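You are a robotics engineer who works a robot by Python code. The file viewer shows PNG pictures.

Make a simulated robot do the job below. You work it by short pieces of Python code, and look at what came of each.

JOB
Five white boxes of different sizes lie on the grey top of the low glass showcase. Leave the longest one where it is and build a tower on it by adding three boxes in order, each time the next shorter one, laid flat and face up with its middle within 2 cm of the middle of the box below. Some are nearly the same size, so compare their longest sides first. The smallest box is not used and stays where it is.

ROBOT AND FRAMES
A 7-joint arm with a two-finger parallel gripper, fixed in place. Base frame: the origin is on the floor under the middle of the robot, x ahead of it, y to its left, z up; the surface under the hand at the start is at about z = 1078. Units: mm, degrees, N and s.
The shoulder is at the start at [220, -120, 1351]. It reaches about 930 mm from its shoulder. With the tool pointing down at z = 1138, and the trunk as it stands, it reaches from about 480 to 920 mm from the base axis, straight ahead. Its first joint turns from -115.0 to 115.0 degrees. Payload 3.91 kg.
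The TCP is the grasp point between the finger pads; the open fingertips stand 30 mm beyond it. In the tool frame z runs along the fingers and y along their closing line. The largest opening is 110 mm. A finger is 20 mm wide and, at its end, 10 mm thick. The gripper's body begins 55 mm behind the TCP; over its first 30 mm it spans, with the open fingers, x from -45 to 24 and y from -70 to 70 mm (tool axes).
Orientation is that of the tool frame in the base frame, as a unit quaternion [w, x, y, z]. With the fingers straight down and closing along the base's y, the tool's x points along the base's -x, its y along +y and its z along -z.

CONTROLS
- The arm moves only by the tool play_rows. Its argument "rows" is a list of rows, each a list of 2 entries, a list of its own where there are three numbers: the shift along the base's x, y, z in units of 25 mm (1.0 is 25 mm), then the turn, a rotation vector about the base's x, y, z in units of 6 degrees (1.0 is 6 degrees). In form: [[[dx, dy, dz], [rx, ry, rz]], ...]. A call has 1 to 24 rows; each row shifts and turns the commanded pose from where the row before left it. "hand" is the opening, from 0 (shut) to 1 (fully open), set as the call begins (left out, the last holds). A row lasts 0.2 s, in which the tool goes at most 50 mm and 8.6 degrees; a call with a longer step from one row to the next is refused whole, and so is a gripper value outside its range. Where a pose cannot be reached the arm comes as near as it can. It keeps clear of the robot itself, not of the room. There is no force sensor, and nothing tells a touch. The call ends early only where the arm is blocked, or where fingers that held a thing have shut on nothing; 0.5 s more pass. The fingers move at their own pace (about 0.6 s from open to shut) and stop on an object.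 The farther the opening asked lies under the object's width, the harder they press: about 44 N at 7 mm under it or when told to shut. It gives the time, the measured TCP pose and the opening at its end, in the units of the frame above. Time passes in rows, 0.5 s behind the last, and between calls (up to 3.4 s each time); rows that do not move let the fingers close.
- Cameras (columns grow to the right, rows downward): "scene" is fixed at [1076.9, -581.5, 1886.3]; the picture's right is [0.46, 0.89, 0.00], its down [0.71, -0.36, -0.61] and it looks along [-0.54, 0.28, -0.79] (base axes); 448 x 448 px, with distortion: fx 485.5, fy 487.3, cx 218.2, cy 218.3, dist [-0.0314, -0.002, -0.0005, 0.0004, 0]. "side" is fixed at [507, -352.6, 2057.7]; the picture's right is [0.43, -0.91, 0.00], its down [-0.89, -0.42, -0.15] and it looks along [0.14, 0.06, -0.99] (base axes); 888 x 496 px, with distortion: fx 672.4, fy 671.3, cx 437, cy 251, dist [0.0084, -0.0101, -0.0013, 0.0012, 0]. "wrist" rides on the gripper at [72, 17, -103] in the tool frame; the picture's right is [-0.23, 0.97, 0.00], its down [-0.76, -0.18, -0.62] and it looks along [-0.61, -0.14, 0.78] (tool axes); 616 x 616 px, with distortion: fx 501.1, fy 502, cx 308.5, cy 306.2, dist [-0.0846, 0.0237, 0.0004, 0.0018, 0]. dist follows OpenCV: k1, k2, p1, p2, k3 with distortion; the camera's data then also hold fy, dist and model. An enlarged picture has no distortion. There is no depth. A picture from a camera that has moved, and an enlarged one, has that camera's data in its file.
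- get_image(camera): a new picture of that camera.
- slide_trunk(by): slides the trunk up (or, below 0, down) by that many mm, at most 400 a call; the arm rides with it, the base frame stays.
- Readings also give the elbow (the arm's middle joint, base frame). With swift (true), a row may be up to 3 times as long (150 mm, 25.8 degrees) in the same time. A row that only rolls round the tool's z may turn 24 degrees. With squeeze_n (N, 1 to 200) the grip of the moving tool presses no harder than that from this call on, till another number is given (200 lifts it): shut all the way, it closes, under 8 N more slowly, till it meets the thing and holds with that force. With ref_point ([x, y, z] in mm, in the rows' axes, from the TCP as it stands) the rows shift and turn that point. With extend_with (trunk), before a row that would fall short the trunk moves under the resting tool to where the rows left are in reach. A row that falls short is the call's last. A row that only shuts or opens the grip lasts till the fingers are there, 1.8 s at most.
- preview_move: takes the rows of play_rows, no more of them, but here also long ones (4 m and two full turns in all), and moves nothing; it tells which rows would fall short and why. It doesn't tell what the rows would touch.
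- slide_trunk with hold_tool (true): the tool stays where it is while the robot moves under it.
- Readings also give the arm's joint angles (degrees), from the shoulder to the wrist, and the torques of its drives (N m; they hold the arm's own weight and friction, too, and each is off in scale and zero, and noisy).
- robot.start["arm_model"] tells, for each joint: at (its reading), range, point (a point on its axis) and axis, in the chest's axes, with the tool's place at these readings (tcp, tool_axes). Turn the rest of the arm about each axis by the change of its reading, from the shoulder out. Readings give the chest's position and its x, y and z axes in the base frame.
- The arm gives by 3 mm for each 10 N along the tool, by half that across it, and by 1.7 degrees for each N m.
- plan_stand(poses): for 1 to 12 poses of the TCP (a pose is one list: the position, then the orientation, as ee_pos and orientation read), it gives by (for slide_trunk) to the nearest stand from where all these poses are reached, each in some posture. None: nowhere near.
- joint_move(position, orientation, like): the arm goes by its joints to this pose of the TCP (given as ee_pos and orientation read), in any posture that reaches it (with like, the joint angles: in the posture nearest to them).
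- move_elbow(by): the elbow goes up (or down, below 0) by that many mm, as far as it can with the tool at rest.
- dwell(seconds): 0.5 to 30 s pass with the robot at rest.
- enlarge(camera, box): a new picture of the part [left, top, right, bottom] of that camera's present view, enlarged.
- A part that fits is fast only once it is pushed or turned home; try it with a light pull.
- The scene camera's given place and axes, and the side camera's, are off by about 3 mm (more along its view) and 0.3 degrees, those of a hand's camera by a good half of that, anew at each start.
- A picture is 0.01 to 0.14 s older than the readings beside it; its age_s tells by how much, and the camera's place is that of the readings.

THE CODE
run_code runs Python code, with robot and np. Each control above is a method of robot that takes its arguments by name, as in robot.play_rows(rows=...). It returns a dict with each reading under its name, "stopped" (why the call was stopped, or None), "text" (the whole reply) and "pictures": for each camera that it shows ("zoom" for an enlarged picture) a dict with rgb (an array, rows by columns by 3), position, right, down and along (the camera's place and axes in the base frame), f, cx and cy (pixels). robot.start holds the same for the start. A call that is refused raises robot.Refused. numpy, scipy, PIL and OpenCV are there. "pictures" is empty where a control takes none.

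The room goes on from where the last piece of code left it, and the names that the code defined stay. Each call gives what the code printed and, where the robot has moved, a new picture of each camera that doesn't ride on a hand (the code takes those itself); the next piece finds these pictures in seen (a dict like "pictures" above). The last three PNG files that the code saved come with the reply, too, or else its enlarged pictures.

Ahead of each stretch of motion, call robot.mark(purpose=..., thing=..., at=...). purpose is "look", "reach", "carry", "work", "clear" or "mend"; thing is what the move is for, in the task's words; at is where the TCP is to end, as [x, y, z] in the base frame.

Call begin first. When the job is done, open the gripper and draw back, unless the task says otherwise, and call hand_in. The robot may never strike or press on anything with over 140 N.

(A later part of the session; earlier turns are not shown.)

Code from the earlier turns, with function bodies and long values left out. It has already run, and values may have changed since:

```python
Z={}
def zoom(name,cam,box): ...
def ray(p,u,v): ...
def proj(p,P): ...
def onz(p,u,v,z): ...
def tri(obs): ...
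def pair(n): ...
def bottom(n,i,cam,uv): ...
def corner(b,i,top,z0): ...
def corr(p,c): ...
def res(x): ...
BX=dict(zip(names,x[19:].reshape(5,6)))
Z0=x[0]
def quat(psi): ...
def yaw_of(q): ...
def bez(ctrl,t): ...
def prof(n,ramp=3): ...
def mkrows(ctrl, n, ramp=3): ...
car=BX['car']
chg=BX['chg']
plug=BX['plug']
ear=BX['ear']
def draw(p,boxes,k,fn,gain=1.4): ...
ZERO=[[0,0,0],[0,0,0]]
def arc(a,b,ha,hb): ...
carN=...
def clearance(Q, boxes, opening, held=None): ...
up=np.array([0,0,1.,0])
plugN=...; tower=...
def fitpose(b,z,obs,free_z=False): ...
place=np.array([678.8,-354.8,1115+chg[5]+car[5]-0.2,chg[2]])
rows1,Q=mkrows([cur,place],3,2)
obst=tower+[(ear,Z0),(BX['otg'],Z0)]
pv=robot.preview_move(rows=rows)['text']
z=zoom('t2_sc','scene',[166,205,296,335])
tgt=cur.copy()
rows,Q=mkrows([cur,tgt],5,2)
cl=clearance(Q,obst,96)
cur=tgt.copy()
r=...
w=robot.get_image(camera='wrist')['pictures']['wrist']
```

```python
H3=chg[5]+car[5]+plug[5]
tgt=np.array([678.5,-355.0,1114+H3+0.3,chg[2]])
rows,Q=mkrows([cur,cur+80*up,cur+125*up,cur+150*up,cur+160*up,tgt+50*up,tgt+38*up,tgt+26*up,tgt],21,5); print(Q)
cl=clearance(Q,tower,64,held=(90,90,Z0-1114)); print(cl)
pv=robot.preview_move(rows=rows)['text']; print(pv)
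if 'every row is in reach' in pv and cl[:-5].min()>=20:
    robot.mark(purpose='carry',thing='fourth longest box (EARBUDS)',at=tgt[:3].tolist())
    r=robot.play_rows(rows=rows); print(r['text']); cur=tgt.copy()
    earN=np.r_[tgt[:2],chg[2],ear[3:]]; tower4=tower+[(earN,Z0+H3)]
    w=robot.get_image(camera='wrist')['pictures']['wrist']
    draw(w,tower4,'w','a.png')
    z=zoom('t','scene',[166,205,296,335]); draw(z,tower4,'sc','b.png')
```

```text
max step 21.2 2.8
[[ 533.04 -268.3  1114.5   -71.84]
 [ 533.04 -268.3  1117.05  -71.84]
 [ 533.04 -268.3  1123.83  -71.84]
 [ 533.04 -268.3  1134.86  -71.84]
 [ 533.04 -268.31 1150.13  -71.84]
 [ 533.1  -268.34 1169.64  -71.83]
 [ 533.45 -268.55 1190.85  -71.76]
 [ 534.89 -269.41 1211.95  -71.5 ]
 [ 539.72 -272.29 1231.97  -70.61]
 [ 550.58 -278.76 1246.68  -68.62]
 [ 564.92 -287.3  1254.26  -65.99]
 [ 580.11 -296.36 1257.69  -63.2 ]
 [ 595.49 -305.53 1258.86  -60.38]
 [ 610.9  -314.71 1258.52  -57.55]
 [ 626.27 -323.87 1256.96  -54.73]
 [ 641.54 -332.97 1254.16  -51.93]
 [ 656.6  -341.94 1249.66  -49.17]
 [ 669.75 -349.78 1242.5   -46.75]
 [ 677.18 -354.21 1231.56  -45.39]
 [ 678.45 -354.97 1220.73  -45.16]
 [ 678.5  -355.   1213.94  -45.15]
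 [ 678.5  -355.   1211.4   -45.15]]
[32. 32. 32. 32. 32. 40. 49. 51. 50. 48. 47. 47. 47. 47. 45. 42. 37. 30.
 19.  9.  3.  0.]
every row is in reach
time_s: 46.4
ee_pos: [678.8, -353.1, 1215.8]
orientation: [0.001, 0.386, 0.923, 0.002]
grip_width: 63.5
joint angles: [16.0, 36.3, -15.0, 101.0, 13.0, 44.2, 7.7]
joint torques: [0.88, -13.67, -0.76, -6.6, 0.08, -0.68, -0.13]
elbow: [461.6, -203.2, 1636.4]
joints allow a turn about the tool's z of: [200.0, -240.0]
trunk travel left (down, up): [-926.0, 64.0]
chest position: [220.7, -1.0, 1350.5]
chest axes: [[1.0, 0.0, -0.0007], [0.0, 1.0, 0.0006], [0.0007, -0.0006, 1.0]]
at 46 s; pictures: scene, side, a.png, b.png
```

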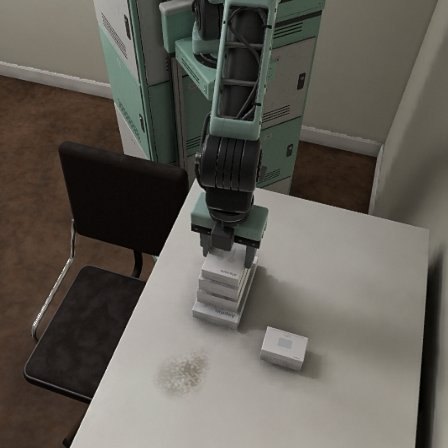

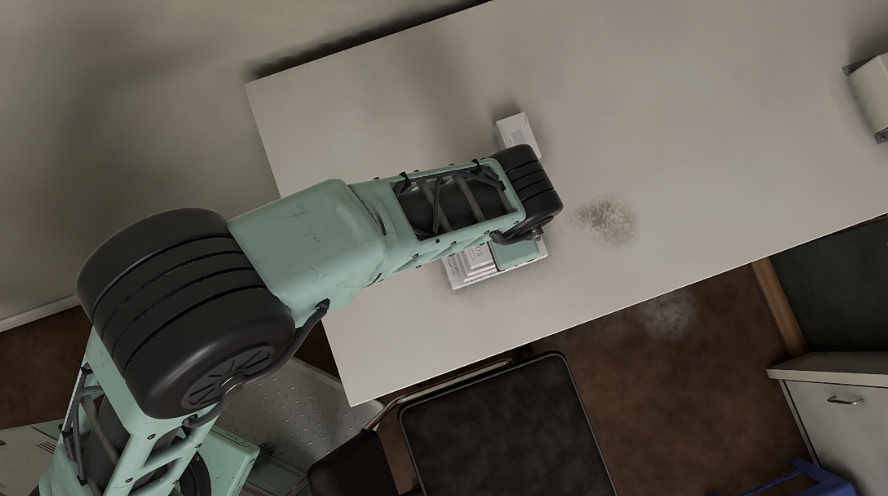

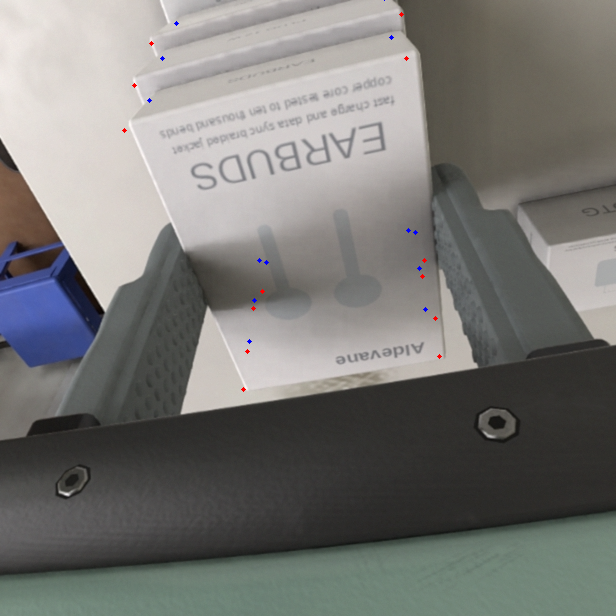

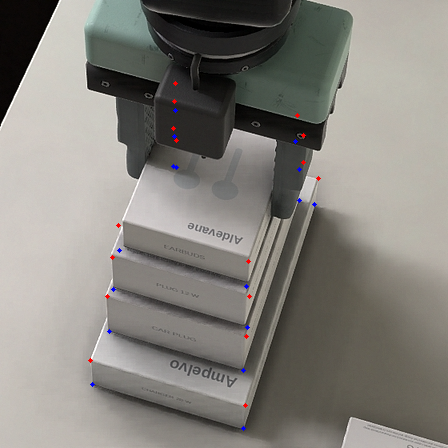

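```python
end=np.array([575,-300,1310,chg[2]])
robot.mark(purpose='clear',thing='fourth longest box (EARBUDS) on the tower',at=end[:3].tolist())
r=robot.play_rows(rows=[[[0,0,4.5/25],[0,0,0]],ZERO,ZERO],hand=1.0); print(r['ee_pos'],r['grip_width'],r['stopped']); cur[2]+=4.5
assert r['grip_width']>85
rows,Q=mkrows([cur,cur+50*up,cur+75*up,cur+90*up,end],10,3); print(Q)
cl=clearance(Q,tower4,r['grip_width']); print(cl); assert cl.min()>8
r=robot.play_rows(rows=rows); print(r['text']); cur=end.copy()
zoom('f_sc','scene',[166,210,291,335]); u,v=491,240;h=56
zoom('f_sd','side',[u-int(h*1.79),v-h,u+int(h*1.79),v+h]); pair('f')
z=zoom('t','scene',[150,200,340,390]); draw(z,[(chg,Z0),(BX['otg'],Z0)],'sc','b.png')
```

```text
[678.2, -353.8, 1214.2] 109.3 None
max step 25.8 0.0
[[ 678.5  -355.   1215.9   -45.15]
 [ 678.5  -355.   1221.06  -45.15]
 [ 678.49 -354.99 1234.83  -45.15]
 [ 678.11 -354.79 1257.2   -45.15]
 [ 673.43 -352.3  1282.26  -45.15]
 [ 656.09 -343.09 1298.13  -45.15]
 [ 634.04 -331.37 1304.51  -45.15]
 [ 611.41 -319.35 1307.63  -45.15]
 [ 591.7  -308.88 1309.17  -45.15]
 [ 579.56 -302.42 1309.81  -45.15]
 [ 575.   -300.   1310.    -45.15]]
[21. 22. 22. 30. 48. 63. 71. 75. 81. 89. 95.]
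time_s: 49.9
ee_pos: [577.0, -301.9, 1309.7]
orientation: [0.002, 0.384, 0.923, 0.001]
grip_width: 109.3
joint angles: [10.7, 13.3, -18.5, 119.4, 5.9, 47.7, 12.5]
joint torques: [0.53, -10.93, -0.45, -9.28, 0.01, 0.11, -0.2]
elbow: [339.7, -154.6, 1716.5]
joints allow a turn about the tool's z of: [220.0, -200.0]
trunk travel left (down, up): [-926.0, 64.0]
chest position: [220.7, -1.0, 1350.2]
chest axes: [[1.0, 0.0, -0.0007], [0.0, 1.0, 0.0007], [0.0007, -0.0007, 1.0]]
(448, 448, 3) (498, 888, 3)
at 50 s; pictures: scene, side, f.png, b.png
```

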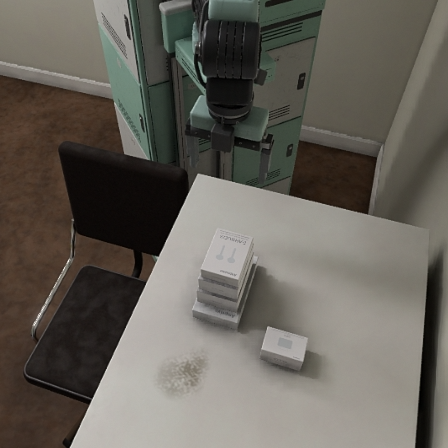

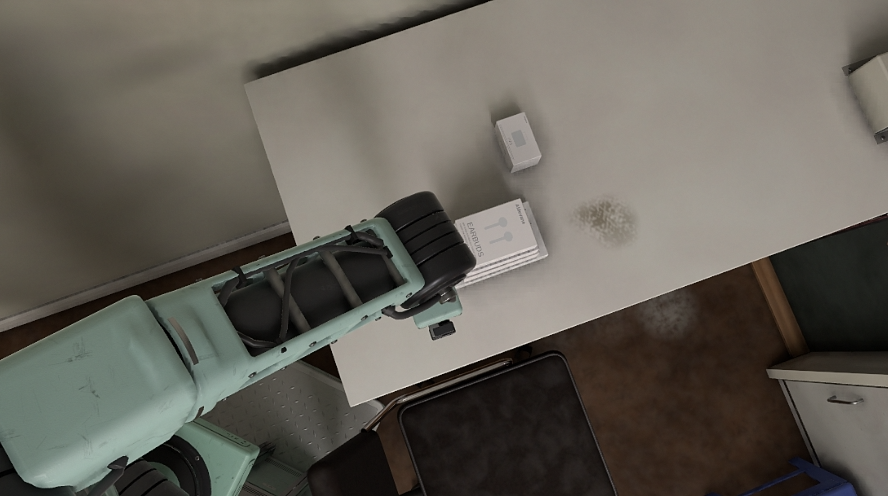

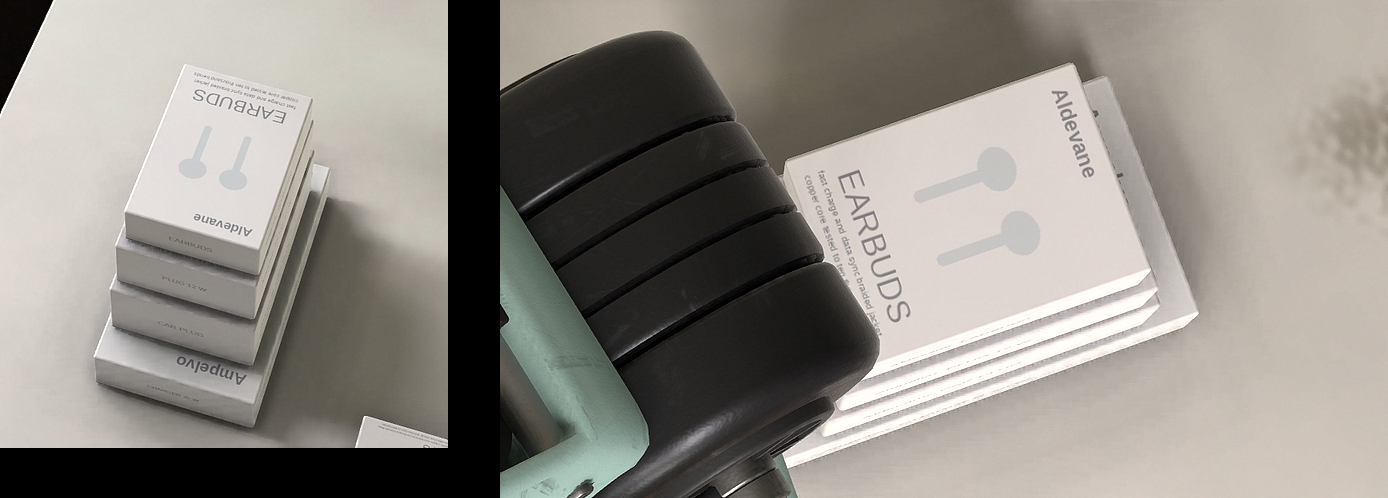

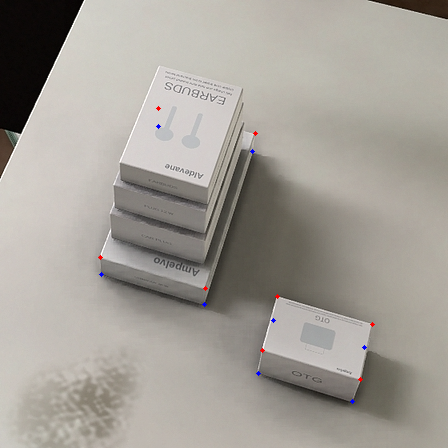

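```python
F=[fitpose(chg,Z0,[(0,1,'f_sc',(258,403)),(1,1,'f_sc',(93,355)),(3,1,'f_sc',(330,168)),(0,1,'f_sd',(608,76)),(1,1,'f_sd',(699,313))],True),
fitpose(carN,Z0+chg[5],[(0,1,'f_sc',(253,331)),(1,1,'f_sc',(110,289)),(3,1,'f_sc',(314,151)),(1,1,'f_sd',(660,306))],True),
fitpose(plugN,Z0+chg[5]+car[5],[(0,1,'f_sc',(256,288)),(1,1,'f_sc',(115,247)),(3,1,'f_sc',(313,121)),(1,1,'f_sd',(658,287))],True),
fitpose(earN,Z0+H3,[(0,1,'f_sc',(259,249)),(1,1,'f_sc',(124,210)),(2,1,'f_sc',(185,63)),(3,1,'f_sc',(312,96)),(0,1,'f_sd',(572,62)),(1,1,'f_sd',(651,269)),(3,1,'f_sd',(285,161))],True)]
print([np.linalg.norm(F[i+1][:2]-F[i][:2]).round(1) for i in range(3)], np.linalg.norm(F[0][:2]-chg[:2]).round(1))
```

```text
fit [ 679.35 -354.49  -45.16    0.24] rms 1.3
fit [ 677.84 -355.62  -45.4     0.25] rms 0.3
fit [ 678.13 -355.09  -45.12    1.1 ] rms 1.0
fit [ 678.65 -354.04  -45.5     4.09] rms 0.4
[np.float64(1.9), np.float64(0.6), np.float64(1.2)] 0.1
at 50 s; pictures: none, as the robot has not moved
```

Request:
hand_in()

```text
Handed in.
```

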